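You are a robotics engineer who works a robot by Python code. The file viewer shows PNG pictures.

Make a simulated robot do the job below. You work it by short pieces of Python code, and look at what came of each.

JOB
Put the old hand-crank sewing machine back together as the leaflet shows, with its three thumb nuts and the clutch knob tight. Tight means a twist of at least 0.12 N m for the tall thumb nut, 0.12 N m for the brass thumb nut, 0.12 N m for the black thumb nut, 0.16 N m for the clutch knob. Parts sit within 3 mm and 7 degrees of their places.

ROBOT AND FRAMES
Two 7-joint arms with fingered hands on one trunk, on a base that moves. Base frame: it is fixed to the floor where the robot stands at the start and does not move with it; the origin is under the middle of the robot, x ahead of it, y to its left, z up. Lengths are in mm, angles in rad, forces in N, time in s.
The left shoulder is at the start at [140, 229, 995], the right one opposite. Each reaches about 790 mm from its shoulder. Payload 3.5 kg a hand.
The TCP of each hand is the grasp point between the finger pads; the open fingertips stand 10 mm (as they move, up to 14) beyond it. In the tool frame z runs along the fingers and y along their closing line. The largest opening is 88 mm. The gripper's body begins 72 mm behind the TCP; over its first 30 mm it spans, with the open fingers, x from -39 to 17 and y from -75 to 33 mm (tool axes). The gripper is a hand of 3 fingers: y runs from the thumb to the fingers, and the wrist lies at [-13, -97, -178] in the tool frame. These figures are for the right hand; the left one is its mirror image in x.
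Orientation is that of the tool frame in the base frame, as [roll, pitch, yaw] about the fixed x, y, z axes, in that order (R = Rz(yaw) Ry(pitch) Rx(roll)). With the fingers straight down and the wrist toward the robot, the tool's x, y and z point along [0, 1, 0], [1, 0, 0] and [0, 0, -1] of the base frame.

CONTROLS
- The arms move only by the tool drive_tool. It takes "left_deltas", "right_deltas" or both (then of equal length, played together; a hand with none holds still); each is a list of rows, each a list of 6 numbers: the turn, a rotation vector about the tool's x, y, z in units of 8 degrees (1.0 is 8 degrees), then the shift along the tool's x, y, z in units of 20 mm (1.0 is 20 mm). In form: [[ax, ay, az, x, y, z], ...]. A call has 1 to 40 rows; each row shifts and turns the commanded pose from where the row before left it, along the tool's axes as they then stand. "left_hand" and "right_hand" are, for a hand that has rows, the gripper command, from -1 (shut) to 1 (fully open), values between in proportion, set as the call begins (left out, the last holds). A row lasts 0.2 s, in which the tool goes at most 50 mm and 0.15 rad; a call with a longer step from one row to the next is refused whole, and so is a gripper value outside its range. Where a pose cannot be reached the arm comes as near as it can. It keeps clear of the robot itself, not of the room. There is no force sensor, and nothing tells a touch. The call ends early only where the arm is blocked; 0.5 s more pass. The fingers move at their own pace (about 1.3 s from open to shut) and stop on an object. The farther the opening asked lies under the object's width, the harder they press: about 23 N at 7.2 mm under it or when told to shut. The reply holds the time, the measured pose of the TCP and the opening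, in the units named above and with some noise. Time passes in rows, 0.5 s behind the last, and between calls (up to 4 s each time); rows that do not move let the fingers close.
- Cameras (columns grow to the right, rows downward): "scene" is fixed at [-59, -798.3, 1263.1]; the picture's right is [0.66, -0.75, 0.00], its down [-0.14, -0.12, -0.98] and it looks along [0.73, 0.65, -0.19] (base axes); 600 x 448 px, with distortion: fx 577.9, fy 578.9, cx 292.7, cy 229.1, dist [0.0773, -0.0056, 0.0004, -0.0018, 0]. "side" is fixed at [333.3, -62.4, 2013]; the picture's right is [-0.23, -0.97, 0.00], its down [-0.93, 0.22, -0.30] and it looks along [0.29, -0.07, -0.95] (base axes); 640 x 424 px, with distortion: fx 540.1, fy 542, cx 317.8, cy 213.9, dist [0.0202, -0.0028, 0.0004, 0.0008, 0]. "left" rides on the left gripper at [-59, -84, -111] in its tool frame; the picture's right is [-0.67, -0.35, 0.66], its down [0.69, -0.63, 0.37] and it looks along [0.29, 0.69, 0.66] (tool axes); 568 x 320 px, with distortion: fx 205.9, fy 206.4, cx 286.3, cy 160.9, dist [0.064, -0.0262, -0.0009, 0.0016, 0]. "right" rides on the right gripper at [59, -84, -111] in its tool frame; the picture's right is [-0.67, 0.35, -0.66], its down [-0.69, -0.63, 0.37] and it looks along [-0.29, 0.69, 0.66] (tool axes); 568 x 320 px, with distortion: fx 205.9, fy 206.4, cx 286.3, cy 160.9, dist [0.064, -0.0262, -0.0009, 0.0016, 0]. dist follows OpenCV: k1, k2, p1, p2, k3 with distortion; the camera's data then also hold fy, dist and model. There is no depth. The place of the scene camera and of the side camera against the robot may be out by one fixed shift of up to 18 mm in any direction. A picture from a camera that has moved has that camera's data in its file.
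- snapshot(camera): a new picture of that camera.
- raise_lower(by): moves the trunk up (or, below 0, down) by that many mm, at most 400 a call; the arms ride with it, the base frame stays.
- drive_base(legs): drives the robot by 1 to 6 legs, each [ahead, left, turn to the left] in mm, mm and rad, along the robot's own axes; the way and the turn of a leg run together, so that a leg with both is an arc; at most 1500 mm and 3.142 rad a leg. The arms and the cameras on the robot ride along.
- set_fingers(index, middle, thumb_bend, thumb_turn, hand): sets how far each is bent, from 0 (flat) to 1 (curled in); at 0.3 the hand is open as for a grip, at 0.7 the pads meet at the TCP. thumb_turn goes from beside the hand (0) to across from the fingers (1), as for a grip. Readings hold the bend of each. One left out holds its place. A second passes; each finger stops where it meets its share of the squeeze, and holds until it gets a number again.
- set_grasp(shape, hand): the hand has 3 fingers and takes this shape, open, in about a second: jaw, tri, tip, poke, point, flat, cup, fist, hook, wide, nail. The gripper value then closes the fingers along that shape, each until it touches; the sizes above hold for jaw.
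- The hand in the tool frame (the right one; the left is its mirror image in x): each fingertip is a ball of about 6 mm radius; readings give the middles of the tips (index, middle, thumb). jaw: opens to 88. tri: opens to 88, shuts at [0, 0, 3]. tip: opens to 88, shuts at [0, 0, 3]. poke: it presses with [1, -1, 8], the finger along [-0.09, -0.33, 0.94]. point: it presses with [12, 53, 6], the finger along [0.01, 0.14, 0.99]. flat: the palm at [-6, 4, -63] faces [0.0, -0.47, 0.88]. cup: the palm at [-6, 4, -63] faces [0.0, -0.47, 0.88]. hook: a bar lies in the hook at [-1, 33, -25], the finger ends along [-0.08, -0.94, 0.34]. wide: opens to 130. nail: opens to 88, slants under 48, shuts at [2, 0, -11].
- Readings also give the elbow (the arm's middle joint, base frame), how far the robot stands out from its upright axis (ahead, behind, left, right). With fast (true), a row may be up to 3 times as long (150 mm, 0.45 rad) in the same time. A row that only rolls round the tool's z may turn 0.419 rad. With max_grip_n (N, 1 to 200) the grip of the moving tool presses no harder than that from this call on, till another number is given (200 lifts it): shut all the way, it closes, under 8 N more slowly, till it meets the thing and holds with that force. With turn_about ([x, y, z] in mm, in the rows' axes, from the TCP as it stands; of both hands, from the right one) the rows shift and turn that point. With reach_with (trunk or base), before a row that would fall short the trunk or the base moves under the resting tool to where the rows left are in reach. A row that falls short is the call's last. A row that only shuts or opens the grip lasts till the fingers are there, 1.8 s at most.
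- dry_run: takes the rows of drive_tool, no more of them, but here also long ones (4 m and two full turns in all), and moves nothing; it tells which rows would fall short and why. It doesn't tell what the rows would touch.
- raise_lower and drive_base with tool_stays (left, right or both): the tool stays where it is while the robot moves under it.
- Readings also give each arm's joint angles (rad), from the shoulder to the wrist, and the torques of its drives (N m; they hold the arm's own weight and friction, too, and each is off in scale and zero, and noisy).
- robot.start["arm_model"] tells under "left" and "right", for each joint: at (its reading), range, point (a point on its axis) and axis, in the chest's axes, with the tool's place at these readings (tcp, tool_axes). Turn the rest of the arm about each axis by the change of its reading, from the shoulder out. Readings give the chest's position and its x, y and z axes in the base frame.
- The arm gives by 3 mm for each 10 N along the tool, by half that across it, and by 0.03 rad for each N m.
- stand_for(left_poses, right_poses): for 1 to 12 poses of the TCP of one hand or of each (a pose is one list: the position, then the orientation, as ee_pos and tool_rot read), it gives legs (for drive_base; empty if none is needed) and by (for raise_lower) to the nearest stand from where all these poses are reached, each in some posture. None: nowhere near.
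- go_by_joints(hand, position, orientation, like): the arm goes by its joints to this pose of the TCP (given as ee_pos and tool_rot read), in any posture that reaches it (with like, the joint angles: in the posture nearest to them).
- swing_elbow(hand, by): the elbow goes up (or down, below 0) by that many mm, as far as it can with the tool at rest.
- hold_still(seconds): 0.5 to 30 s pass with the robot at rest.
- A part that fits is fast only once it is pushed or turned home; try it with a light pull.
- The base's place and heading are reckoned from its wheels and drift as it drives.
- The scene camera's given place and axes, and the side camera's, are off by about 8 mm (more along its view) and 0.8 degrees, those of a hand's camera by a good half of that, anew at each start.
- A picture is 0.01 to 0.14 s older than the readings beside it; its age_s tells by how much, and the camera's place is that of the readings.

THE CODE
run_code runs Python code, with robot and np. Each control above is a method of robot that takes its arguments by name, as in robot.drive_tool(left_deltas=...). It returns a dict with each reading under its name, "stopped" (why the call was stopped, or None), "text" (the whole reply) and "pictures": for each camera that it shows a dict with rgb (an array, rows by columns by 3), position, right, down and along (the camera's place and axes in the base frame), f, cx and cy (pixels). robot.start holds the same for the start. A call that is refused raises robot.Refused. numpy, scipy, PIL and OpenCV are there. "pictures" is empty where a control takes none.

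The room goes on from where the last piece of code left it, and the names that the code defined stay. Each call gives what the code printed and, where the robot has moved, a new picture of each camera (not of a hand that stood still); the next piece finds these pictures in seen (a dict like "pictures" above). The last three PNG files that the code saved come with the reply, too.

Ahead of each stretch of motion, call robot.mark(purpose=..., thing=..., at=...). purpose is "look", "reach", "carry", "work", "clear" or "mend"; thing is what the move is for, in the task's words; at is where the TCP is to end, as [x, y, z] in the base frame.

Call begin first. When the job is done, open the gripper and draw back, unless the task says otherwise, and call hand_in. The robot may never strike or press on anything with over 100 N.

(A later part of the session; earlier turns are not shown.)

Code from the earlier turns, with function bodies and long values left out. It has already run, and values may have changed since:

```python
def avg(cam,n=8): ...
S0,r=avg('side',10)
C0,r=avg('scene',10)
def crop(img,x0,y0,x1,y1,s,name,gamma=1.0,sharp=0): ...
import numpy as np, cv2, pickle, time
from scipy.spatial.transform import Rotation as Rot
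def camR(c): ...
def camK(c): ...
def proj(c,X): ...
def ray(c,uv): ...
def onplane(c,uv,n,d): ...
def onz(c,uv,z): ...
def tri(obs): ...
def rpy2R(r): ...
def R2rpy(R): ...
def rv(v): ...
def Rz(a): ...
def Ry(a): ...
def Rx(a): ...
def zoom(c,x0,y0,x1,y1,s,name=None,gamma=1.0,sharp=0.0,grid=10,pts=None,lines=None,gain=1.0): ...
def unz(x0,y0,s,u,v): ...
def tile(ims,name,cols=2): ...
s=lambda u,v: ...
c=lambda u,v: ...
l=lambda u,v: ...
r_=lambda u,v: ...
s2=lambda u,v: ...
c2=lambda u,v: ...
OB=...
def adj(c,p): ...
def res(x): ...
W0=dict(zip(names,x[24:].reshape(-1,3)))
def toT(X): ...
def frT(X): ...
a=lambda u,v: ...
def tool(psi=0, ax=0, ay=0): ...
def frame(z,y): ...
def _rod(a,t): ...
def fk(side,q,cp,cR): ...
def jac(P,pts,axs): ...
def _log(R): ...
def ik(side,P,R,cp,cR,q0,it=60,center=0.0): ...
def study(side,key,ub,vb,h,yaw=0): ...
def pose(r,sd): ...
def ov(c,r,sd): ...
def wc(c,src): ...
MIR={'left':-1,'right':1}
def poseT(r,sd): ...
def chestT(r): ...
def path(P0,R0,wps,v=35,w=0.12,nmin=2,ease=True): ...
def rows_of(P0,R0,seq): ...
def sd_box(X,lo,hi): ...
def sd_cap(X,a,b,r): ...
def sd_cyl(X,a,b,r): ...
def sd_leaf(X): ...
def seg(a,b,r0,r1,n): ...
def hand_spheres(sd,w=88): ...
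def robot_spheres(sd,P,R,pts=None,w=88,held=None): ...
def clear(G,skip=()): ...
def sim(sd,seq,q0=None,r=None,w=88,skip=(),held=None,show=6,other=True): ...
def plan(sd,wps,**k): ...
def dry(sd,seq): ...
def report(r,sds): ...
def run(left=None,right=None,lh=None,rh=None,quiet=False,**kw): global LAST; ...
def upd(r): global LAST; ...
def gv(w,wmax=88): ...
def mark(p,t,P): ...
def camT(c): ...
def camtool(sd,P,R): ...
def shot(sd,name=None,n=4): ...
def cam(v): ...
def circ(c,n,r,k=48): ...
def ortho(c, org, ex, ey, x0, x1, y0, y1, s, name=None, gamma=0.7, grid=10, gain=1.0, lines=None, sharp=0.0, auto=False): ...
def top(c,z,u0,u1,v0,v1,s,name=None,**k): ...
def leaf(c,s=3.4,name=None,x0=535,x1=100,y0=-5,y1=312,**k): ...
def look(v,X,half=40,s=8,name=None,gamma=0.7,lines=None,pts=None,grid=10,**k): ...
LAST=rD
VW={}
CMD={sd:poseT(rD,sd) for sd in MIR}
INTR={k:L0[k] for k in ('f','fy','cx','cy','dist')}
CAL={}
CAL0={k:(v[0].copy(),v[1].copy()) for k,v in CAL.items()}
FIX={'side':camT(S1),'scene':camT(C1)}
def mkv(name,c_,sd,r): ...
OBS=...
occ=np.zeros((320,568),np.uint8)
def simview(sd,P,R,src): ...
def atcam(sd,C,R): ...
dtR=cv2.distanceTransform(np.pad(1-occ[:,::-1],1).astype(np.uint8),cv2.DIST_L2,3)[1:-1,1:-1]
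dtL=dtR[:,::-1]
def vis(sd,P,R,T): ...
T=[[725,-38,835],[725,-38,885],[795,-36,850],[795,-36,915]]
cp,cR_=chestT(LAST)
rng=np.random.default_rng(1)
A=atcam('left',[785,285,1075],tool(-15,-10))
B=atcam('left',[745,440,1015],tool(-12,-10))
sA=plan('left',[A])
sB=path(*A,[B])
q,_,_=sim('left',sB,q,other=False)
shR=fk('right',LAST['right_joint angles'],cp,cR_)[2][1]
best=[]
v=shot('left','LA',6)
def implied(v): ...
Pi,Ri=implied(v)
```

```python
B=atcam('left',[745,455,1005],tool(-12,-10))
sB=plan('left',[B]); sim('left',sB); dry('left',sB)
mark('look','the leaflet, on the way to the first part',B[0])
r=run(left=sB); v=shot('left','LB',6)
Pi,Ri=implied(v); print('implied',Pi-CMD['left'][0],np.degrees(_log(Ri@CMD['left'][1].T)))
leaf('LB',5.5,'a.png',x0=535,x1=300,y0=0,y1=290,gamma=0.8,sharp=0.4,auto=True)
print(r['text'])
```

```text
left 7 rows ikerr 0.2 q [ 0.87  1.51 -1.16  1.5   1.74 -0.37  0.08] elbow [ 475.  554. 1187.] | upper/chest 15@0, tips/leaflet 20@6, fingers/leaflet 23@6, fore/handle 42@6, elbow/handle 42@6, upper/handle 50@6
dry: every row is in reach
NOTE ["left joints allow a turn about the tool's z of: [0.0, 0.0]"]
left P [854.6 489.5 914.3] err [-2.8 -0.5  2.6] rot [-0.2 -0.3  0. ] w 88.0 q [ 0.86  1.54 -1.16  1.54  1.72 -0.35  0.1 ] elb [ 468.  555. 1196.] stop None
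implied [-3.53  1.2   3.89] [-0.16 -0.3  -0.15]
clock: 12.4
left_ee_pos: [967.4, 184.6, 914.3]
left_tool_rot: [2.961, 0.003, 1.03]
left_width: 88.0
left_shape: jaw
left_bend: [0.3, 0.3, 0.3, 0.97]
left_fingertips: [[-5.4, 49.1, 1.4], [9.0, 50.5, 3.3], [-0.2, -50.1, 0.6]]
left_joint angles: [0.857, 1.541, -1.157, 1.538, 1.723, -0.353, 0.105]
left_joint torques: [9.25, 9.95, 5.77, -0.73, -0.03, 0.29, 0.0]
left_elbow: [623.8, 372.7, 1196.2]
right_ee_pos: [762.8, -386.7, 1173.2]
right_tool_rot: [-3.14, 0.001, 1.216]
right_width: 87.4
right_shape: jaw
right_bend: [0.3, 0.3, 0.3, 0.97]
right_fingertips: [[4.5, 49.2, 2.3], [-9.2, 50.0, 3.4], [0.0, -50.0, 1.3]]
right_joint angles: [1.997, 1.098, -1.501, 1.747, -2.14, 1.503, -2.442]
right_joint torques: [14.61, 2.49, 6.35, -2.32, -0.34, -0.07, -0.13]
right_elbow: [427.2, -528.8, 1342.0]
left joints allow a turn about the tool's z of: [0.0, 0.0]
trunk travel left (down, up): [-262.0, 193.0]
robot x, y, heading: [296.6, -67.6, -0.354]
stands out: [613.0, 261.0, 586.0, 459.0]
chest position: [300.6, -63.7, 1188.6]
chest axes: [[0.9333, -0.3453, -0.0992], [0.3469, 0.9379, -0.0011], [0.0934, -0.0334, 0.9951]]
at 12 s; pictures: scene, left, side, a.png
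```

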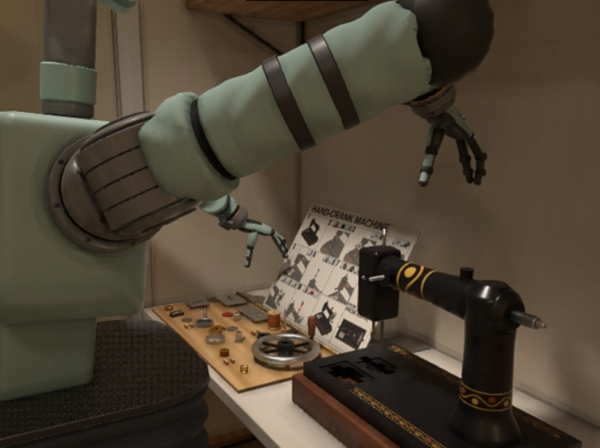

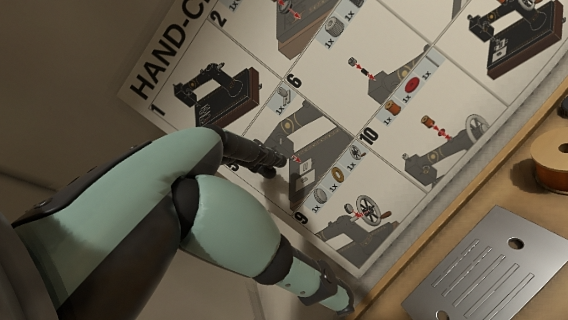

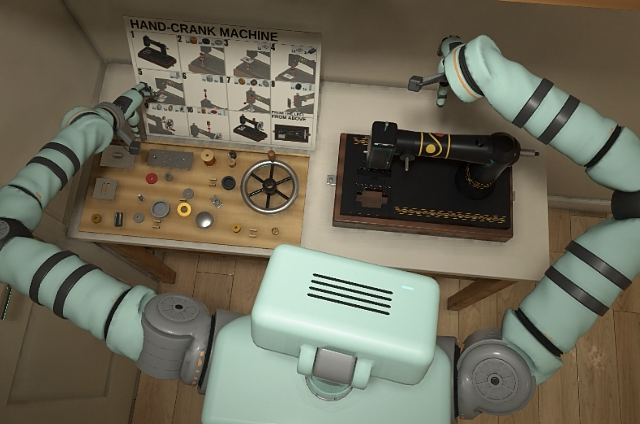

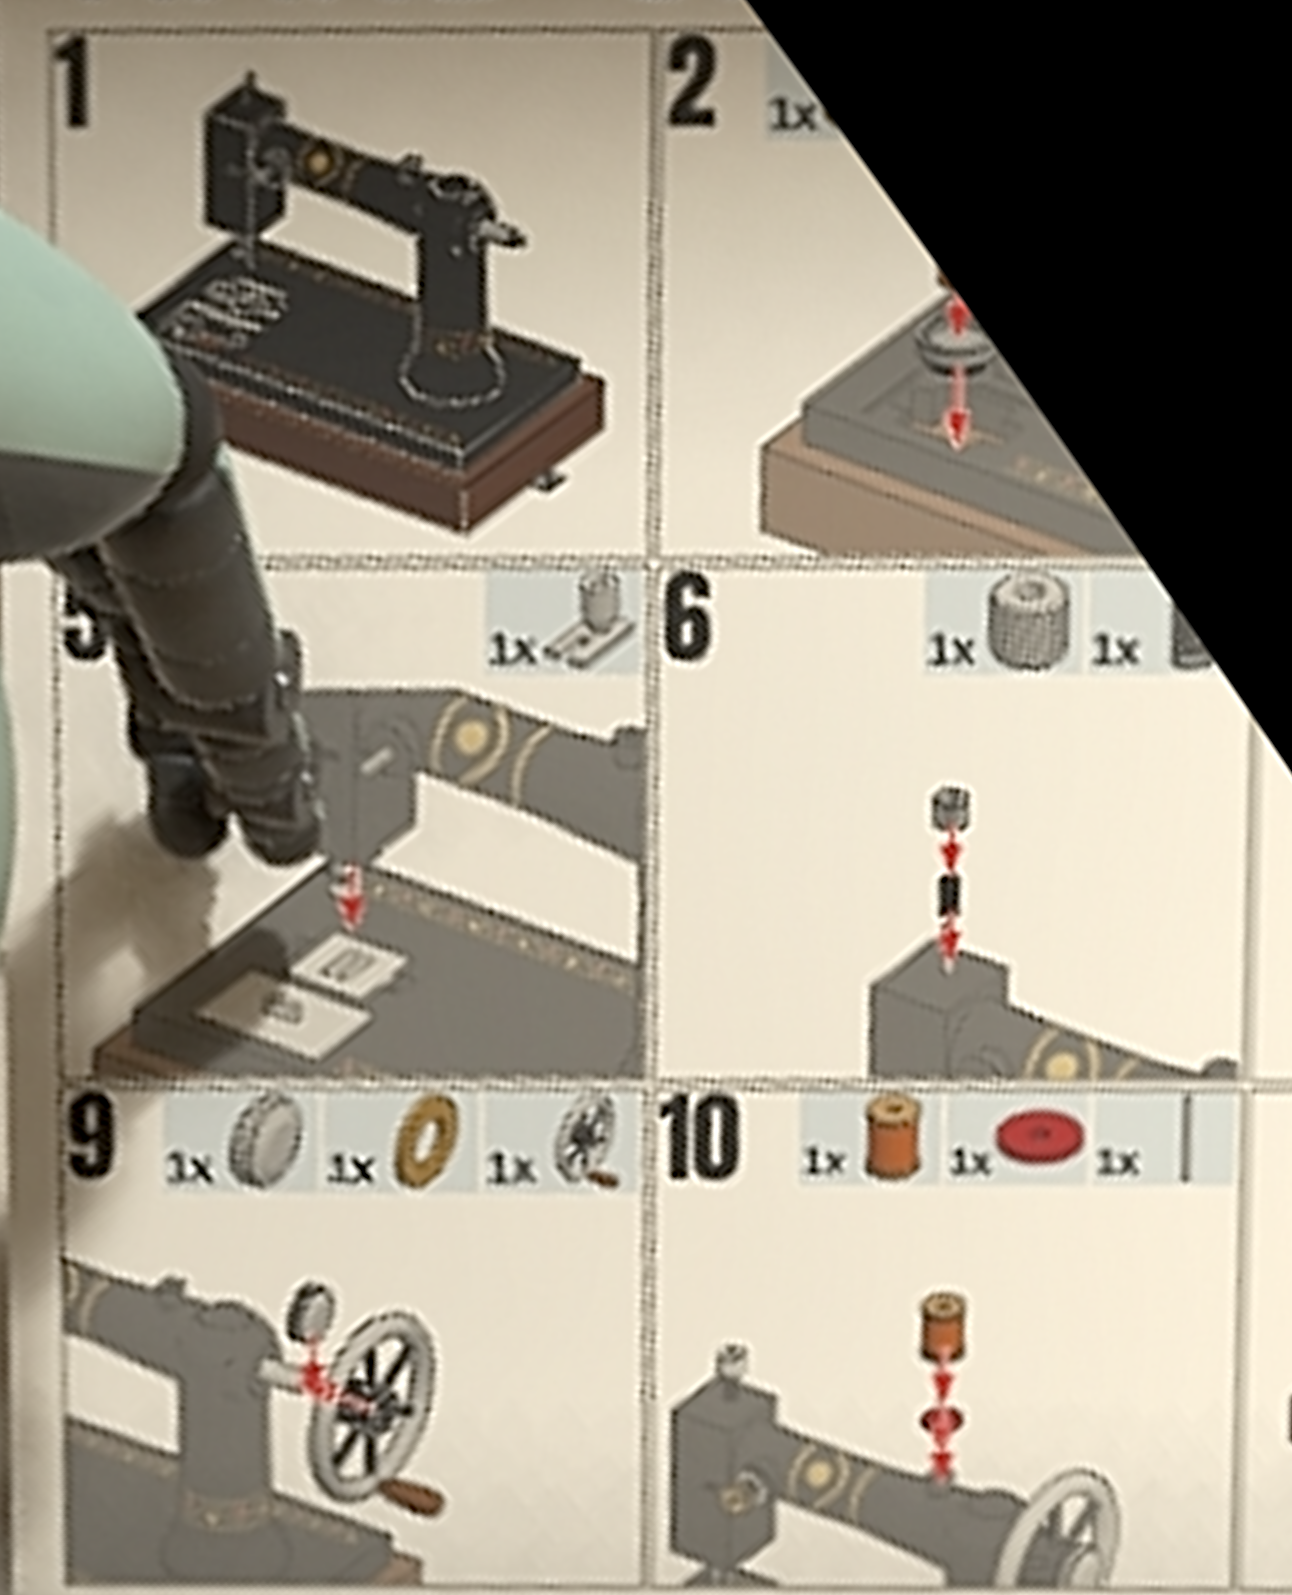

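```python
lib4=r'''
from scipy.sparse import lil_matrix
def implied(v):
    c=camT(v['raw']); R=camR(c)@CALN[v['sd']].T; return c['position']-R@np.array([59.*MIR[v['sd']],-84,-111]),R
def gray(im): return (im@np.array([0.3,0.55,0.15],np.float32)).astype(np.float32)
def valid(c,X,sd,mask=None):
    U=proj(c,X); H,W=c['f32'].shape[:2]; d=(X-c['position'])@c['along']
    ok=(U[:,0]>2)&(U[:,0]<W-3)&(U[:,1]>2)&(U[:,1]<H-3)&(d>20)&(np.linalg.norm(X-c['position'],axis=1)<d*2.0)
    if sd in MIR:
        o=occ if sd=='left' else occ[:,::-1]; ui=np.clip(U.round().astype(int),0,[W-1,H-1]); ok&=o[ui[:,1],ui[:,0]]==0
    return ok
def patch(c,X,ex,ey,h,s):
    g=np.arange(-h,h+1e-6,s); G=X+g[None,:,None]*ex+g[:,None,None]*ey; U=proj(c,G.reshape(-1,3)).reshape(len(g),len(g),2).astype(np.float32)
    return gray(cv2.remap(c['f32'],U[...,0],U[...,1],cv2.INTER_CUBIC))
def res_at(c,X,ex,ey):
    p=proj(c,np.array([X,X+ex,X+ey])); sv=np.linalg.svd(p[1:]-p[0])[1]; return 1/sv[1]
def match(cref,c,X,ex,ey,h=14,srch=10,s=0.5,Xc=None):
    Xc=X if Xc is None else Xc
    a=patch(cref,X,ex,ey,h,s); b=patch(c,Xc,ex,ey,h+srch,s)
    ra,rb=res_at(cref,X,ex,ey),res_at(c,X,ex,ey); m=max(ra,rb)
    for im,r_ in ((a,ra),(b,rb)):
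        sg=0.6*np.sqrt(max(m*m-r_*r_,0))/s
        if sg>0.3: im[:]=cv2.GaussianBlur(im,(0,0),sg)
    a=np.log(np.maximum(a,0)+12); b=np.log(np.maximum(b,0)+12)
    M=cv2.matchTemplate(b,a,cv2.TM_CCOEFF_NORMED); _,sc,_,(i,j)=cv2.minMaxLoc(M)
    if not(0<i<M.shape[1]-1 and 0<j<M.shape[0]-1): return None,0
    N=M[j-1:j+2,i-1:i+2].astype(float); g=np.array([N[1,2]-N[1,0],N[2,1]-N[0,1]])/2
    Hh=np.array([[N[1,2]-2*N[1,1]+N[1,0],(N[2,2]+N[0,0]-N[0,2]-N[2,0])/4],[0,N[2,1]-2*N[1,1]+N[0,1]]]); Hh[1,0]=Hh[0,1]
    ev=np.linalg.eigvalsh(-Hh)
    if ev[0]<=0 or ev[0]<0.12*ev[1]: return None,0
    d=-np.linalg.solve(Hh,g)
    if np.abs(d).max()>1.2: return None,0
    d=(np.array([i,j])+d)*s-srch
    return proj(c,Xc+d[0]*ex+d[1]*ey),sc
LE=np.array([160,0,260.]); LE/=np.linalg.norm(LE); LV=np.array([0,1.,0]); EU=np.array([1.,0,0]); EZ=np.array([0,0,1.])
def addobs(p,v,uv,s=0.3): PT.setdefault(p,{})[v]=(np.array(uv,float),s)
def track(p,ref,views,ex,ey,thr=0.85,srch=10,h=14):
    cr=cam(ref); X=onplane(cr,PT[p][ref][0],np.cross(ex,ey),XW[p]@np.cross(ex,ey)); n=0
    for vn in views:
        if vn==ref: continue
        c=cam(vn); K=np.array([X+a*h*ex+b*h*ey for a in(-1,0,1) for b in(-1,0,1)])
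        if not valid(c,K,VW[vn]['sd']).all() or res_at(c,X,ex,ey)>5: continue
        uv,sc=match(cr,c,X,ex,ey,h,srch)
        if uv is not None and sc>thr: addobs(p,vn,uv,0.2); n+=1
    return n
def ba(verbose=True,sp=0.6,sr=0.08):
    pts=[p for p in PT if len(PT[p])>=2]; vs=sorted({v for p in pts for v in PT[p]}); hv=[v for v in vs if VW[v]['sd'] in MIR]
    stands=sorted({VW[v].get('stand',CUR) for v in hv}-{CUR})
    idx={}; n=0
    for k in ['m_left','m_right','f_side','f_scene']+['s_%s'%s for s in stands]+['v_'+v for v in hv]: idx[k]=n; n+=6
    pi={p:i for i,p in enumerate(pts)}; nc=n
    ob={v:(np.array([pi[p] for p in pts if v in PT[p]]),np.array([PT[p][v][0] for p in pts if v in PT[p]]),np.array([PT[p][v][1] for p in pts if v in PT[p]])) for v in vs}
    x=np.zeros(nc); 
    for k,i in idx.items(): x[i:i+6]=PAR.get(k,np.zeros(6))
    X=np.array([XW[p] if p in XW else tri([(cam(v),o[0]) for v,o in PT[p].items()])[0] for p in pts])
    g=lambda x,k:x[idx[k]:idx[k]+6]
    def mount(x,sd): m=g(x,'m_'+sd); return np.array([59.*MIR[sd],-84,-111])+m[:3],rv(np.radians(m[3:]))@CALN[sd]
    def vpose(x,v):
        P,R=VW[v]['P'],VW[v]['R']; d=g(x,'v_'+v); P=P+d[:3]; R=rv(np.radians(d[3:]))@R; st=VW[v].get('stand',CUR)
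        if st!=CUR: s=g(x,'s_%s'%st); Q=rv(np.radians(s[3:])); o=np.array([300,30,0.]); P=Q@(P-o)+o+s[:3]; R=Q@R
        return P,R
    def vcam(x,v):
        sd=VW[v]['sd']
        if sd in MIR:
            P,R=vpose(x,v); p,A=mount(x,sd); q=dict(INTR); q['position']=P+R@p; q['right'],q['down'],q['along']=(R@A).T; return q
        f=g(x,'f_'+sd); return adj(FIX0[sd],np.r_[f[:3],np.radians(f[3:])])
    def deps(v):
        sd=VW[v]['sd']
        if sd not in MIR: return ['f_'+sd]
        st=VW[v].get('stand',CUR); return ['m_'+sd,'v_'+v]+(['s_%s'%st] if st!=CUR else [])
    sig=np.zeros(nc)
    for k,i in idx.items(): sig[i:i+6]={'m':[3,3,3,.35,.35,.35],'f':[15,15,15,.8,.8,.8],'s':[8,8,0.05,.005,.005,1.0],'v':[sp]*3+[sr]*3}[k[0]]
    N=nc+3*len(pts)
    for it in range(8):
        H=np.zeros((N,N)); b=np.zeros(N); H[np.arange(nc),np.arange(nc)]=1/sig**2; b[:nc]=-x/sig**2; rms={}
        for v in vs:
            I,Uo,s=ob[v]; c=vcam(x,v); U=proj(c,X[I]); e=(Uo-U)/s[:,None]; rms[v]=(Uo-U)
            w=1/np.sqrt(1+(e**2).sum(1)/(4.0 if it>1 else 100)); w=w/s
            cols=np.concatenate([np.arange(idx[k],idx[k]+6) for k in deps(v)]); Jc=np.zeros((len(I),2,len(cols)))
            for j,cc in enumerate(cols):
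                x2=x.copy(); x2[cc]+=0.01; Jc[:,:,j]=(proj(vcam(x2,v),X[I])-U)/0.01
            Jp=np.stack([(proj(c,X[I]+0.01*np.eye(3)[k])-U)/0.01 for k in range(3)],2)
            Jc*=w[:,None,None]; Jp*=w[:,None,None]; ee=(Uo-U)*w[:,None]
            H[np.ix_(cols,cols)]+=np.einsum('nai,naj->ij',Jc,Jc); b[cols]+=np.einsum('nai,na->i',Jc,ee)
            for m,i in enumerate(I):
                k=nc+3*i; H[k:k+3,k:k+3]+=Jp[m].T@Jp[m]; B_=Jc[m].T@Jp[m]; H[cols,k:k+3]+=B_; H[k:k+3,cols]+=B_.T; b[k:k+3]+=Jp[m].T@ee[m]
        for (p,q,ax,dd,s) in CONS:
            if p in pi and q in pi:
                i,j=nc+3*pi[p]+ax,nc+3*pi[q]+ax; e=dd-(X[pi[p],ax]-X[pi[q],ax]); H[i,i]+=1/s**2;H[j,j]+=1/s**2;H[i,j]-=1/s**2;H[j,i]-=1/s**2; b[i]+=e/s**2; b[j]-=e/s**2
        for (sd,Xt,uv,s) in TOOLPT:
            def f(x):
                p,A=mount(x,sd); q=dict(INTR); q['position']=p; q['right'],q['down'],q['along']=A.T; return proj(q,np.array(Xt,float))
            cols=np.arange(idx['m_'+sd],idx['m_'+sd]+6); U=f(x); J=np.stack([(f(x+0.01*np.eye(nc)[cc])-U)/0.01 for cc in cols],1)/s
            H[np.ix_(cols,cols)]+=J.T@J; b[cols]+=J.T@((uv-U)/s)
        H[np.arange(nc,N),np.arange(nc,N)]+=1e-4
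        d=np.linalg.solve(H,b); x=x+d[:nc]; X=X+d[nc:].reshape(-1,3)
    Cv=np.linalg.inv(H); sd_=np.sqrt(np.diag(Cv))
    for k,i in idx.items(): PAR[k]=x[i:i+6].copy()
    for p in pts: XW[p]=X[pi[p]]; XS[p]=sd_[nc+3*pi[p]:nc+3*pi[p]+3]
    for sd in MIR: CAL[sd]=mount(x,sd)
    for sd in FIX0: FIX[sd]=adj(FIX0[sd],np.r_[PAR['f_'+sd][:3],np.radians(PAR['f_'+sd][3:])])
    for v in hv: P,R=vpose(x,v); VW[v]['dP']=P-VW[v]['P']; VW[v]['dR']=R@VW[v]['R'].T
    if verbose:
        for k,i in idx.items():
            if k[0]!='v' or verbose>1: print(k,x[i:i+6],'+-',sd_[i:i+6])
        print({v:(len(e),round(float(np.median(np.linalg.norm(e,axis=1))),2)) for v,e in rms.items()})
        dv=np.array([PAR['v_'+v] for v in hv]); print('view corr rms',np.sqrt((dv**2).mean(0)))
def perr(p): print(p,XW[p].round(1),'+-',XS[p].round(1),{v:np.round(proj(cam(v),XW[p])-o[0],1).tolist() for v,o in PT[p].items()})
'''
open('lib4.py','w').write(lib4); exec(lib4)
# nominal mount rotation: mean over the views
CALN={}
for sd in MIR:
    Rs=[rpy2R(v['r'][sd+'_tool_rot']).T@camR(v['raw']) for v in VW.values() if v['sd']==sd]
    CALN[sd]=Rot.from_matrix(np.array(Rs)).mean().as_matrix(); print(sd,[np.degrees(_log(R@CALN[sd].T)) for R in Rs])
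print(CALN['left']*100,CALN['right']*100)
for n,v in VW.items():
    if v['sd'] in MIR:
        P,R=poseT(v['r'],v['sd']); Pi,Ri=implied(v); print(n,R.T@(P-Pi))
```

```text
left [array([-0.  , -0.01, -0.06]), array([ 0.01,  0.05, -0.04]), array([-0.04, -0.1 , -0.08]), array([0.01, 0.02, 0.05]), array([0.02, 0.04, 0.12])]
right [array([ 0.08, -0.03,  0.11]), array([-0.03,  0.02, -0.05]), array([-0.06,  0.01, -0.07])]
[[-66.97  68.56  28.56]
 [-34.8  -62.94  69.48]
 [ 65.61  36.59  66.  ]] [[-66.98 -68.57 -28.5 ]
 [ 34.85 -62.91  69.48]
 [-65.57  36.61  66.03]]
L0 [-1.48  0.99 -1.26]
R0 [1.52 1.99 0.67]
L1 [ 0.68  2.27 -1.18]
R1 [ 1.48 -1.8   2.18]
L2 [-2.34  0.74 -1.59]
R2 [ 0.19 -0.46 -0.84]
LA [-2.11 -0.31 -0.69]
LB [-1.56  0.84  1.42]
at 12 s; pictures: none, as the robot has not moved
```

```python
CUR=2; PAR={}; PT={}; XW={}; XS={}; CONS=[]; TOOLPT=[]
FIX0={'side':camT({k:x for k,x in S0.items() if k not in('rgb','f32')}),'scene':camT({k:x for k,x in C0.items() if k not in('rgb','f32')})}
for n,s_ in dict(L0=0,R0=0,L1=1,R1=1,L2=2,R2=2,LA=2,LB=2).items():
    v=VW[n]; v['stand']=s_; v['Pe'],v['Re']=poseT(v['r'],v['sd']); v['Pi'],v['Ri']=implied(v); v['P']=(v['Pe']+v['Pi'])/2; v['R']=v['Ri']
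for sd in MIR: CAL[sd]=(np.array([59.*MIR[sd],-84,-111]),CALN[sd])
mp=dict(L='L0',R='R0',S='S0',C='C0')
for n,o in OB.items():
    if n in('plinthFL','bedFL'): continue
    for k,uv in o.items(): addobs(n,mp[k],uv,0.4)
    XW[n]=toT(W0[n])
l1=lambda u,v: unz(240,30,4.5,u,v); r1=lambda u,v: unz(0,130,7,u,v)
for n,uv in dict(spool=l1(556,883),hub=l1(946,774),bobbin=l1(1062,1127),discB=l1(646,1107),washer=l1(708,1208),case=l1(748,920),bracket=l1(1178,501)).items(): addobs(n,'L1',uv,0.4)
for n,uv in dict(topstud=r1(1156,160),tens=r1(980,880),bracket=r1(446,390)).items(): addobs(n,'R1',uv,0.6)
for i,vv in enumerate(np.arange(135,520,22)):
    for j,hh in enumerate(np.arange(22,300,22)):
        X=np.array([857,vv,778])+hh*LE; p=f'lf{i}_{j}'
        for ref in ('LA','LB','L1','S0'):
            c=cam(ref); K=np.array([X+a*16*LV+b*16*LE for a in(-1,0,1) for b in(-1,0,1)])
            if valid(c,K,VW[ref]['sd']).all(): break
        if np.std(np.log(patch(c,X,LV,LE,14,1)+12))<0.12: continue
        XW[p]=X; PT[p]={}; addobs(p,ref,proj(c,X),0.2)
        if track(p,ref,['L0','R0','L1','R1','L2','R2','LA','LB','S0','C0'],LV,LE,0.85,16,16)<2: del PT[p],XW[p]
print(len(PT))
CONS+=[('boardFR','boardFL',2,0,0.2),('discA','discB',2,0,0.2),('riv1','riv2',2,0,0.3)]
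ba(2)
for n,v in VW.items():
    if v['sd'] in MIR: print(n,'ee-mean',v['Pe']-v['P'],'corr',PAR['v_'+n][:3])
for n in OB:
    if n in PT: perr(n)
```

```text
209
m_left [ 2.49 10.57  3.46  0.3  -0.03  0.02] +- [1.9  1.87 1.92 0.09 0.09 0.15]
m_right [-4.22 -4.39 -4.51 -0.09  0.13 -0.46] +- [1.86 1.83 1.93 0.11 0.1  0.16]
f_side [-22.53   8.38   1.85  -0.35   0.12  -0.3 ] +- [3.06 2.81 2.7  0.1  0.1  0.15]
f_scene [-12.26  12.48   0.96  -0.28  -0.44  -0.92] +- [3.55 3.19 2.84 0.09 0.1  0.15]
s_0 [-3.92  0.87 -0.    0.    0.   -0.11] +- [1.46 1.66 0.05 0.   0.   0.1 ]
s_1 [-2.16  0.81 -0.   -0.    0.   -0.09] +- [0.8  1.08 0.05 0.   0.   0.09]
v_L0 [-0.01  0.04  0.08 -0.    0.04 -0.02] +- [0.54 0.55 0.54 0.06 0.06 0.07]
v_L1 [ 0.25  0.01 -0.4  -0.01 -0.02 -0.01] +- [0.54 0.52 0.4  0.05 0.06 0.07]
v_L2 [ 0.35  0.14 -0.55  0.02  0.03  0.01] +- [0.48 0.46 0.41 0.05 0.06 0.05]
v_LA [ 0.25 -0.84  0.43 -0.03 -0.02 -0.01] +- [0.44 0.42 0.39 0.05 0.06 0.06]
v_LB [-0.62  0.78  0.26  0.   -0.01  0.02] +- [0.49 0.47 0.47 0.06 0.07 0.06]
v_R0 [-0.01 -0.03 -0.33 -0.   -0.01  0.02] +- [0.54 0.55 0.52 0.06 0.07 0.07]
v_R1 [-0.26 -0.01  0.07 -0.03  0.    0.04] +- [0.54 0.52 0.5  0.06 0.07 0.07]
v_R2 [ 0.1  -0.13  0.44  0.04 -0.   -0.02] +- [0.53 0.52 0.5  0.07 0.07 0.07]
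{'C0': (150, 0.11), 'L0': (100, 0.1), 'L1': (159, 0.07), 'L2': (153, 0.08), 'LA': (88, 0.17), 'LB': (69, 0.11), 'R0': (160, 0.12), 'R1': (30, 0.1), 'R2': (24, 0.11), 'S0': (190, 0.12)}
view corr rms [0.3  0.41 0.36 0.02 0.02 0.02]
L0 ee-mean [ 0.71 -0.54  0.63] corr [-0.01  0.04  0.08]
R0 ee-mean [ 0.69  1.04 -0.34] corr [-0.01 -0.03 -0.33]
L1 ee-mean [1.15 0.32 0.59] corr [ 0.25  0.01 -0.4 ]
R1 ee-mean [-0.89  0.76 -1.09] corr [-0.26 -0.01  0.07]
L2 ee-mean [ 0.35 -1.18  0.79] corr [ 0.35  0.14 -0.55]
R2 ee-mean [-0.23  0.1   0.42] corr [ 0.1  -0.13  0.44]
LA ee-mean [-0.48 -0.96  0.32] corr [ 0.25 -0.84  0.43]
LB ee-mean [ 0.37 -0.88 -0.62] corr [-0.62  0.78  0.26]
boardFR [600.4 120.7 785.1] +- [2.  2.  2.3] {'L0': [-0.4, -0.9], 'R0': [-0.0, 0.2], 'S0': [-0.0, -0.1], 'C0': [-0.4, 0.0]}
boardFL [600.4 640.2 785.1] +- [2.5 2.7 2.3] {'L0': [-0.1, 0.6], 'S0': [0.1, -0.2], 'C0': [0.1, 0.2]}
spool [801.8 361.  826. ] +- [2.  2.1 2.3] {'L0': [-0.1, -0.3], 'R0': [-0.0, -0.1], 'S0': [-0.1, -0.1], 'C0': [-0.1, 0.2], 'L1': [0.1, -0.0]}
hub [744.8 206.1 816.2] +- [1.9 2.  2.3] {'L0': [0.3, 0.0], 'R0': [-0.1, 0.1], 'S0': [0.0, -0.2], 'C0': [0.1, -0.1], 'L1': [-0.2, 0.2]}
felt [744.7 494.1 789.2] +- [2.2 2.4 2.5] {'L0': [-0.1, 0.1], 'R0': [0.0, 0.0], 'S0': [0.1, 0.0], 'C0': [0.0, -0.0]}
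bobbin [638.9 272.7 799.4] +- [2.  2.1 2.3] {'L0': [-0.4, -0.2], 'R0': [0.0, 0.0], 'S0': [0.1, 0.3], 'C0': [-0.2, 0.0], 'L1': [0.1, -0.2]}
discA [645.1 507.1 788.9] +- [2.3 2.4 2.3] {'L0': [-0.5, -0.0], 'R0': [-0.2, -0.1], 'S0': [0.5, 0.2], 'C0': [0.2, -0.1]}
discB [714.7 400.2 788.9] +- [2.1 2.2 2.3] {'L0': [-0.2, 0.1], 'R0': [-0.1, -0.0], 'S0': [0.2, 0.0], 'C0': [-0.1, 0.1], 'L1': [-0.0, -0.2]}
washer [673.1 401.4 795.2] +- [2.1 2.2 2.5] {'L0': [-0.1, -0.3], 'R0': [-0.1, -0.3], 'S0': [0.2, 0.0], 'C0': [-0.8, 0.5], 'L1': [-0.1, -0.2]}
riv1 [797.6 492.9 796.9] +- [2.3 2.4 2.7] {'L0': [0.1, 0.3], 'R0': [0.3, -0.6], 'S0': [0.3, 0.1]}
riv2 [797.4 422.5 797. ] +- [2.3 2.3 2.7] {'L0': [-0.2, 0.2], 'R0': [0.0, 0.0], 'S0': [0.2, 0.0]}
bnut [632.8 604.5 793.4] +- [2.5 2.6 2.6] {'L0': [-0.3, 0.1], 'S0': [0.1, 0.3], 'C0': [0.3, -0.0]}
race [668.9 458.2 795.7] +- [2.2 2.4 2.5] {'L0': [-0.7, 0.0], 'R0': [0.1, 0.2], 'S0': [0.0, 0.4], 'C0': [-0.0, -0.1]}
case [747.7 306.3 799.1] +- [2.1 2.1 2.9] {'L0': [-0.5, 0.1], 'R0': [0.4, 0.0], 'S0': [-0.0, 0.2], 'L1': [0.2, -0.0]}
shaft [ 783.3 -344.3 1025.8] +- [2.2 2.1 2.2] {'S0': [0.1, -0.1], 'C0': [-0.0, 0.0]}
pinhole [ 783.8 -221.2 1065.8] +- [2.1 2.  2.1] {'S0': [-0.1, 0.1], 'C0': [0.1, -0.1]}
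topstud [ 790.9  -35.2 1088.4] +- [1.9 1.9 2.1] {'S0': [0.2, -0.0], 'C0': [-0.4, 0.1], 'R1': [0.2, -0.2]}
tens [ 724.2  -85.8 1024.1] +- [1.9 1.9 2.1] {'S0': [0.0, -0.1], 'C0': [0.2, -0.0], 'R1': [-0.3, 0.1]}
bedBL [875.2  32.6 850.2] +- [3.2 2.  4.6] {'R0': [-0.0, -0.0], 'S0': [0.0, 0.0]}
plinthBL [887.4  47.9 828.2] +- [3.3 2.  4.9] {'R0': [-0.0, -0.1], 'S0': [0.0, 0.0]}
bracket [783.8  61.9 783.5] +- [1.9 1.9 2.5] {'R0': [0.8, -0.2], 'S0': [0.1, 0.7], 'L0': [-0.6, -0.3], 'L1': [0.1, 0.3], 'R1': [0.2, 0.4]}
at 12 s; pictures: none, as the robot has not moved
```

```python
def toolcam(v,cal=None):
    if isinstance(v,str): v=VW[v]
    p,A=cal or CAL[v['sd']]; q=dict(INTR); q['position']=p; q['right'],q['down'],q['along']=A.T; q['f32']=v['f32']; return q
def ball(c,X,r=6):
    X=np.array(X,float); d=X-c['position']; L=np.linalg.norm(d); return circ(X-d*(r/L)**2,d,r*np.sqrt(1-(r/L)**2))
ims=[]
for vn in ('L0','R1'):
    v=VW[vn]; sd=v['sd']; c=toolcam(v); c0=toolcam(v,(np.array([59.*MIR[sd],-84,-111]),CALN[sd])); tips=v['r'][sd+'_fingertips']
    for t in (tips[0],tips[2]):
        p=proj(c,np.array(t)); L=[proj(c,ball(c,x)) for x in tips]+[(proj(c0,ball(c0,x)),(255,0,0)) for x in tips]
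        ims.append(zoom(c,p[0]-35,p[1]-35,p[0]+35,p[1]+35,10,None,0.55,0,10,None,L))
tile(ims,'a.png')
```

```text
at 12 s; pictures: a.png
```

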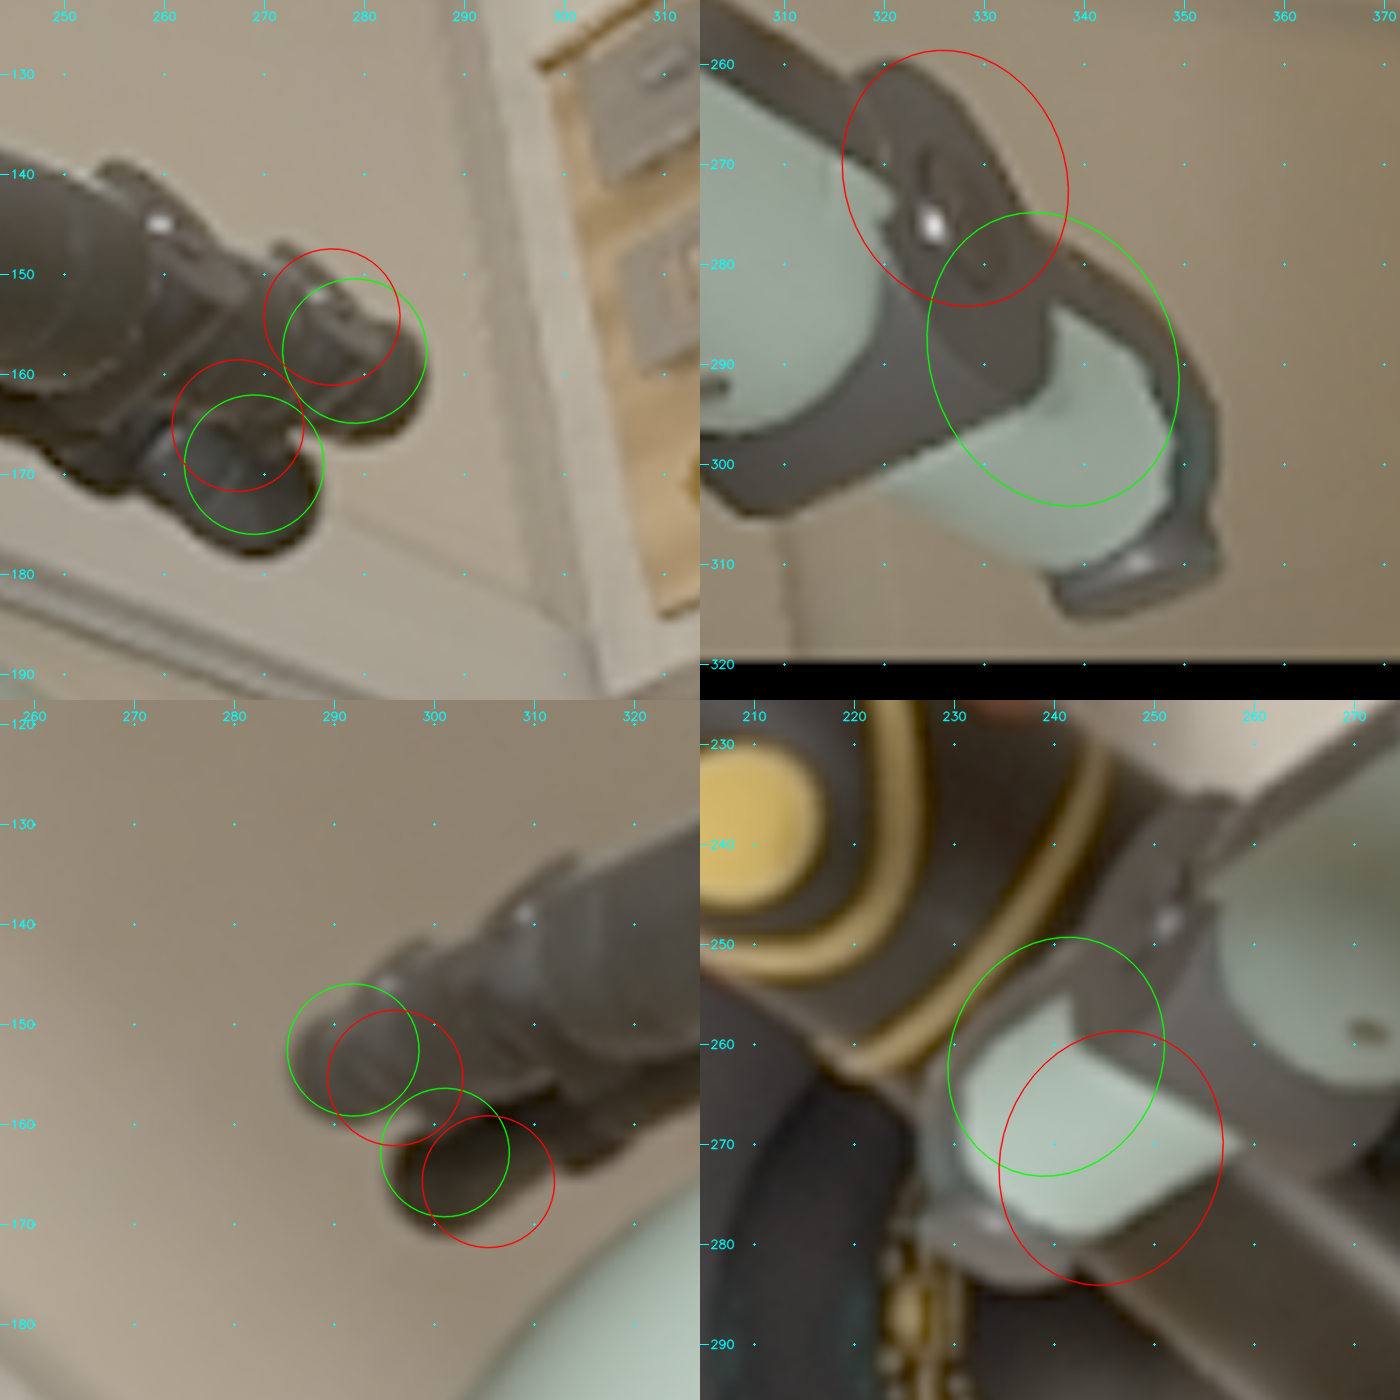

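```python
tl=VW['L0']['r']['left_fingertips']; tr=VW['R1']['r']['right_fingertips']
TOOLPT[:]=[('left',tl[0],np.array([279.3,160.0]),1.0),('left',tl[1],np.array([268.8,171.0]),1.0),('left',tl[2],np.array([340.5,297]),2.0),
('right',tr[0],np.array([292.0,153.5]),1.0),('right',tr[1],np.array([301.8,164.4]),1.0),('right',tr[2],np.array([237.5,267]),2.0)]
c2=lambda u,v: unz(280,220,5,u,v)
for n,a_,b_ in (('recFL',r1(226,831),c2(199,738)),('recBL',r1(541,579),c2(333,704))):
    addobs(n,'R1',a_,0.4); addobs(n,'C0',b_,0.4)
addobs('bedFL','R1',r1(34,812),0.6); addobs('bedFL','C0',c2(122,714),0.6)
CONS+=[('recFL','recBL',2,0,0.2)]
ba()
for n in ('recFL','recBL','bedFL','bedBL','boardFR','discA','race','topstud'): perr(n)
zb=XW['recFL'][2]
tile([top('R1',zb,670,830,-100,50,5,gamma=0.6),top('C0',zb,670,830,-100,50,5,gamma=0.45),top('L1',zb,670,830,-100,50,5,gamma=0.45),top('S1',zb,670,830,-100,50,5,gamma=0.5)],'a.png')
```

```text
m_left [ 2.53 13.79  4.54  0.3  -0.04  0.09] +- [0.67 0.63 0.81 0.09 0.09 0.11]
m_right [-3.93 -1.61 -3.32 -0.1   0.14 -0.41] +- [0.71 0.72 0.83 0.1  0.09 0.12]
f_side [-18.89   8.96  -0.68  -0.35   0.11  -0.37] +- [2.2  2.34 1.58 0.09 0.1  0.12]
f_scene [-9.36 14.79 -0.1  -0.28 -0.45 -1.  ] +- [2.6  2.3  2.17 0.08 0.1  0.12]
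s_0 [-3.    0.03 -0.   -0.    0.   -0.12] +- [1.1  1.38 0.05 0.   0.   0.1 ]
s_1 [-2.02  0.77 -0.   -0.    0.   -0.1 ] +- [0.77 1.07 0.05 0.   0.   0.09]
{'C0': (153, 0.12), 'L0': (100, 0.1), 'L1': (159, 0.07), 'L2': (153, 0.08), 'LA': (88, 0.17), 'LB': (69, 0.11), 'R0': (160, 0.12), 'R1': (33, 0.1), 'R2': (24, 0.12), 'S0': (190, 0.12)}
view corr rms [0.26 0.31 0.34 0.02 0.02 0.02]
recFL [697.4   5.6 852.7] +- [1.  0.9 1.4] {'R1': [0.2, -0.0], 'C0': [-1.3, 0.0]}
recBL [755.1   5.4 852.7] +- [1.  0.9 1.4] {'R1': [0.0, 0.0], 'C0': [0.0, -0.0]}
bedFL [685.6  28.5 854.7] +- [1.1 1.1 2. ] {'R1': [-0.3, 0.1], 'C0': [1.0, 0.1]}
bedBL [877.8  32.6 850.1] +- [2.8 1.  4.2] {'R0': [-0.0, -0.0], 'S0': [0.0, 0.0]}
boardFR [603.7 120.8 785. ] +- [1.  1.  1.5] {'L0': [-0.4, -0.9], 'R0': [-0.0, 0.2], 'S0': [-0.0, -0.1], 'C0': [-0.4, 0.0]}
discA [648.8 506.4 788.8] +- [1.2 1.3 1.4] {'L0': [-0.5, -0.1], 'R0': [-0.2, -0.1], 'S0': [0.5, 0.2], 'C0': [0.2, -0.1]}
race [672.5 457.6 795.6] +- [1.2 1.3 1.7] {'L0': [-0.7, 0.0], 'R0': [0.1, 0.2], 'S0': [0.0, 0.4], 'C0': [0.0, -0.1]}
topstud [ 793.7  -35.1 1087.7] +- [1.  0.8 1.2] {'S0': [0.2, -0.0], 'C0': [-0.3, 0.1], 'R1': [0.2, -0.2]}
at 12 s; pictures: a.png
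```

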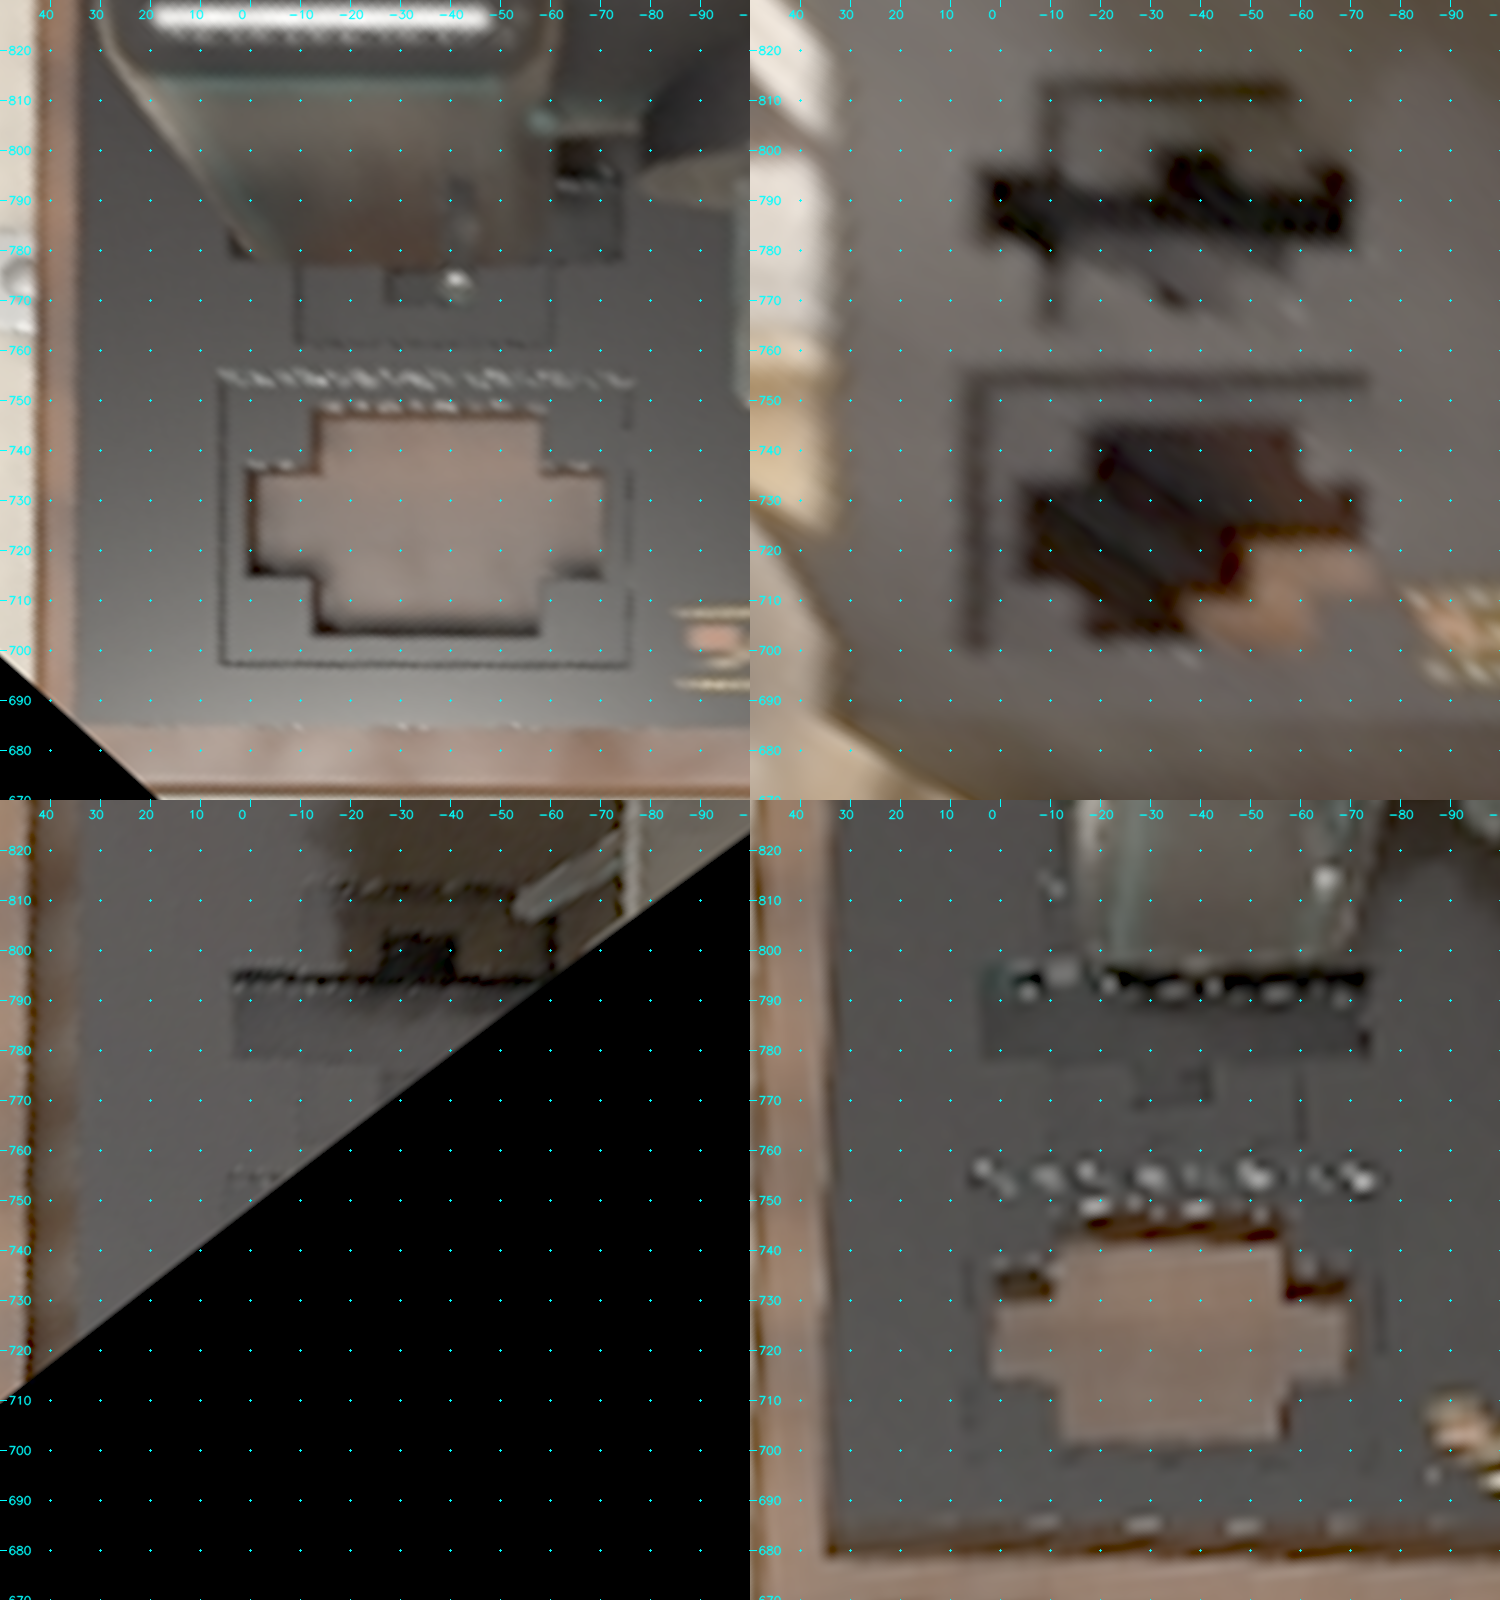

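```python
def shot(sd,name=None,n=4):
    ims=[robot.snapshot(camera=sd)['pictures'][sd] for i in range(n)]
    v=dict(f32=np.mean([i['rgb'] for i in ims],0).astype(np.float32),sd=sd,raw={k:x for k,x in ims[-1].items() if k!='rgb'},r={k:x for k,x in LAST.items() if k!='pictures'},cmd=dict(CMD),stand=CUR)
    if sd in MIR:
        v['Pe'],v['Re']=poseT(LAST,sd); v['Pi'],v['Ri']=implied(v); v['P']=(v['Pe']+v['Pi'])/2; v['R']=v['Ri']
        print(name,'ee-cmd',(v['Pe']-CMD[sd][0]).round(1),'cam-cmd',(v['Pi']-CMD[sd][0]).round(1),'rot',np.degrees(_log(v['Ri']@CMD[sd][1].T)).round(2))
    if name: VW[name]=v
    return v
OBS['table']=lambda X:sd_box(X,[586,-462,745],[1058,675,785]); OBS['bed']=lambda X:sd_box(X,[684,-352,770],[879,33,853]); OBS['plinth']=lambda X:sd_box(X,[669,-366,770],[893,46,832])
H1=(np.array([690,462,865.]),tool(5))
s_=plan('left',[([790,478,905],tool(-6,-5)),H1]); sim('left',s_); dry('left',s_)
mark('reach','hook race (step 2)',H1[0])
r=upd(robot.set_grasp(shape='tip',hand='left')); print(r['left_fingertips'],r['left_width'],r['left_bend'])
r=run(left=s_,lh=gv(56)); print(r['left_fingertips'],r['left_width'],r['left_bend']); shot('left','L3',6)
zoom(cam('L3'),200,0,568,320,4,'a.png',0.7,0.3,20)
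```

```text
left 7 rows ikerr 0.1 q [ 0.52  1.78 -1.12  2.13  0.63 -0.62  1.6 ] elbow [ 404.  571. 1233.] | upper/chest 17@0, tips/leaflet 33@0, fingers/leaflet 36@0, elbow/wallL 39@6, fore/handle 47@0, fore/wallL 47@6
dry: every row is in reach
[[0.1, 47.7, 1.7], [8.5, -3.9, -36.4], [-0.2, -50.1, 0.6]] 85.9 [0.31, 0.9, 0.3, 0.97]
NOTE ["left joints allow a turn about the tool's z of: [0.175, -1.222]"]
left P [691.  464.5 866.7] err [1.  2.5 1.7] rot [ 0.  -0.1 -0.1] w 57.2 q [ 0.46  1.8  -1.06  2.13  0.62 -0.6   1.61] elb [ 399.  571. 1238.] stop None
[[-0.3, 33.7, 3.1], [7.9, -3.3, -39.4], [0.5, -35.0, 2.2]] 57.2 [0.44, 0.93, 0.43, 0.99]
L3 ee-cmd [1.  2.5 1.7] cam-cmd [-1.4  2.9  0.4] rot [-0.12 -0.13  0.03]
at 15 s; pictures: scene, left, side, a.png
```

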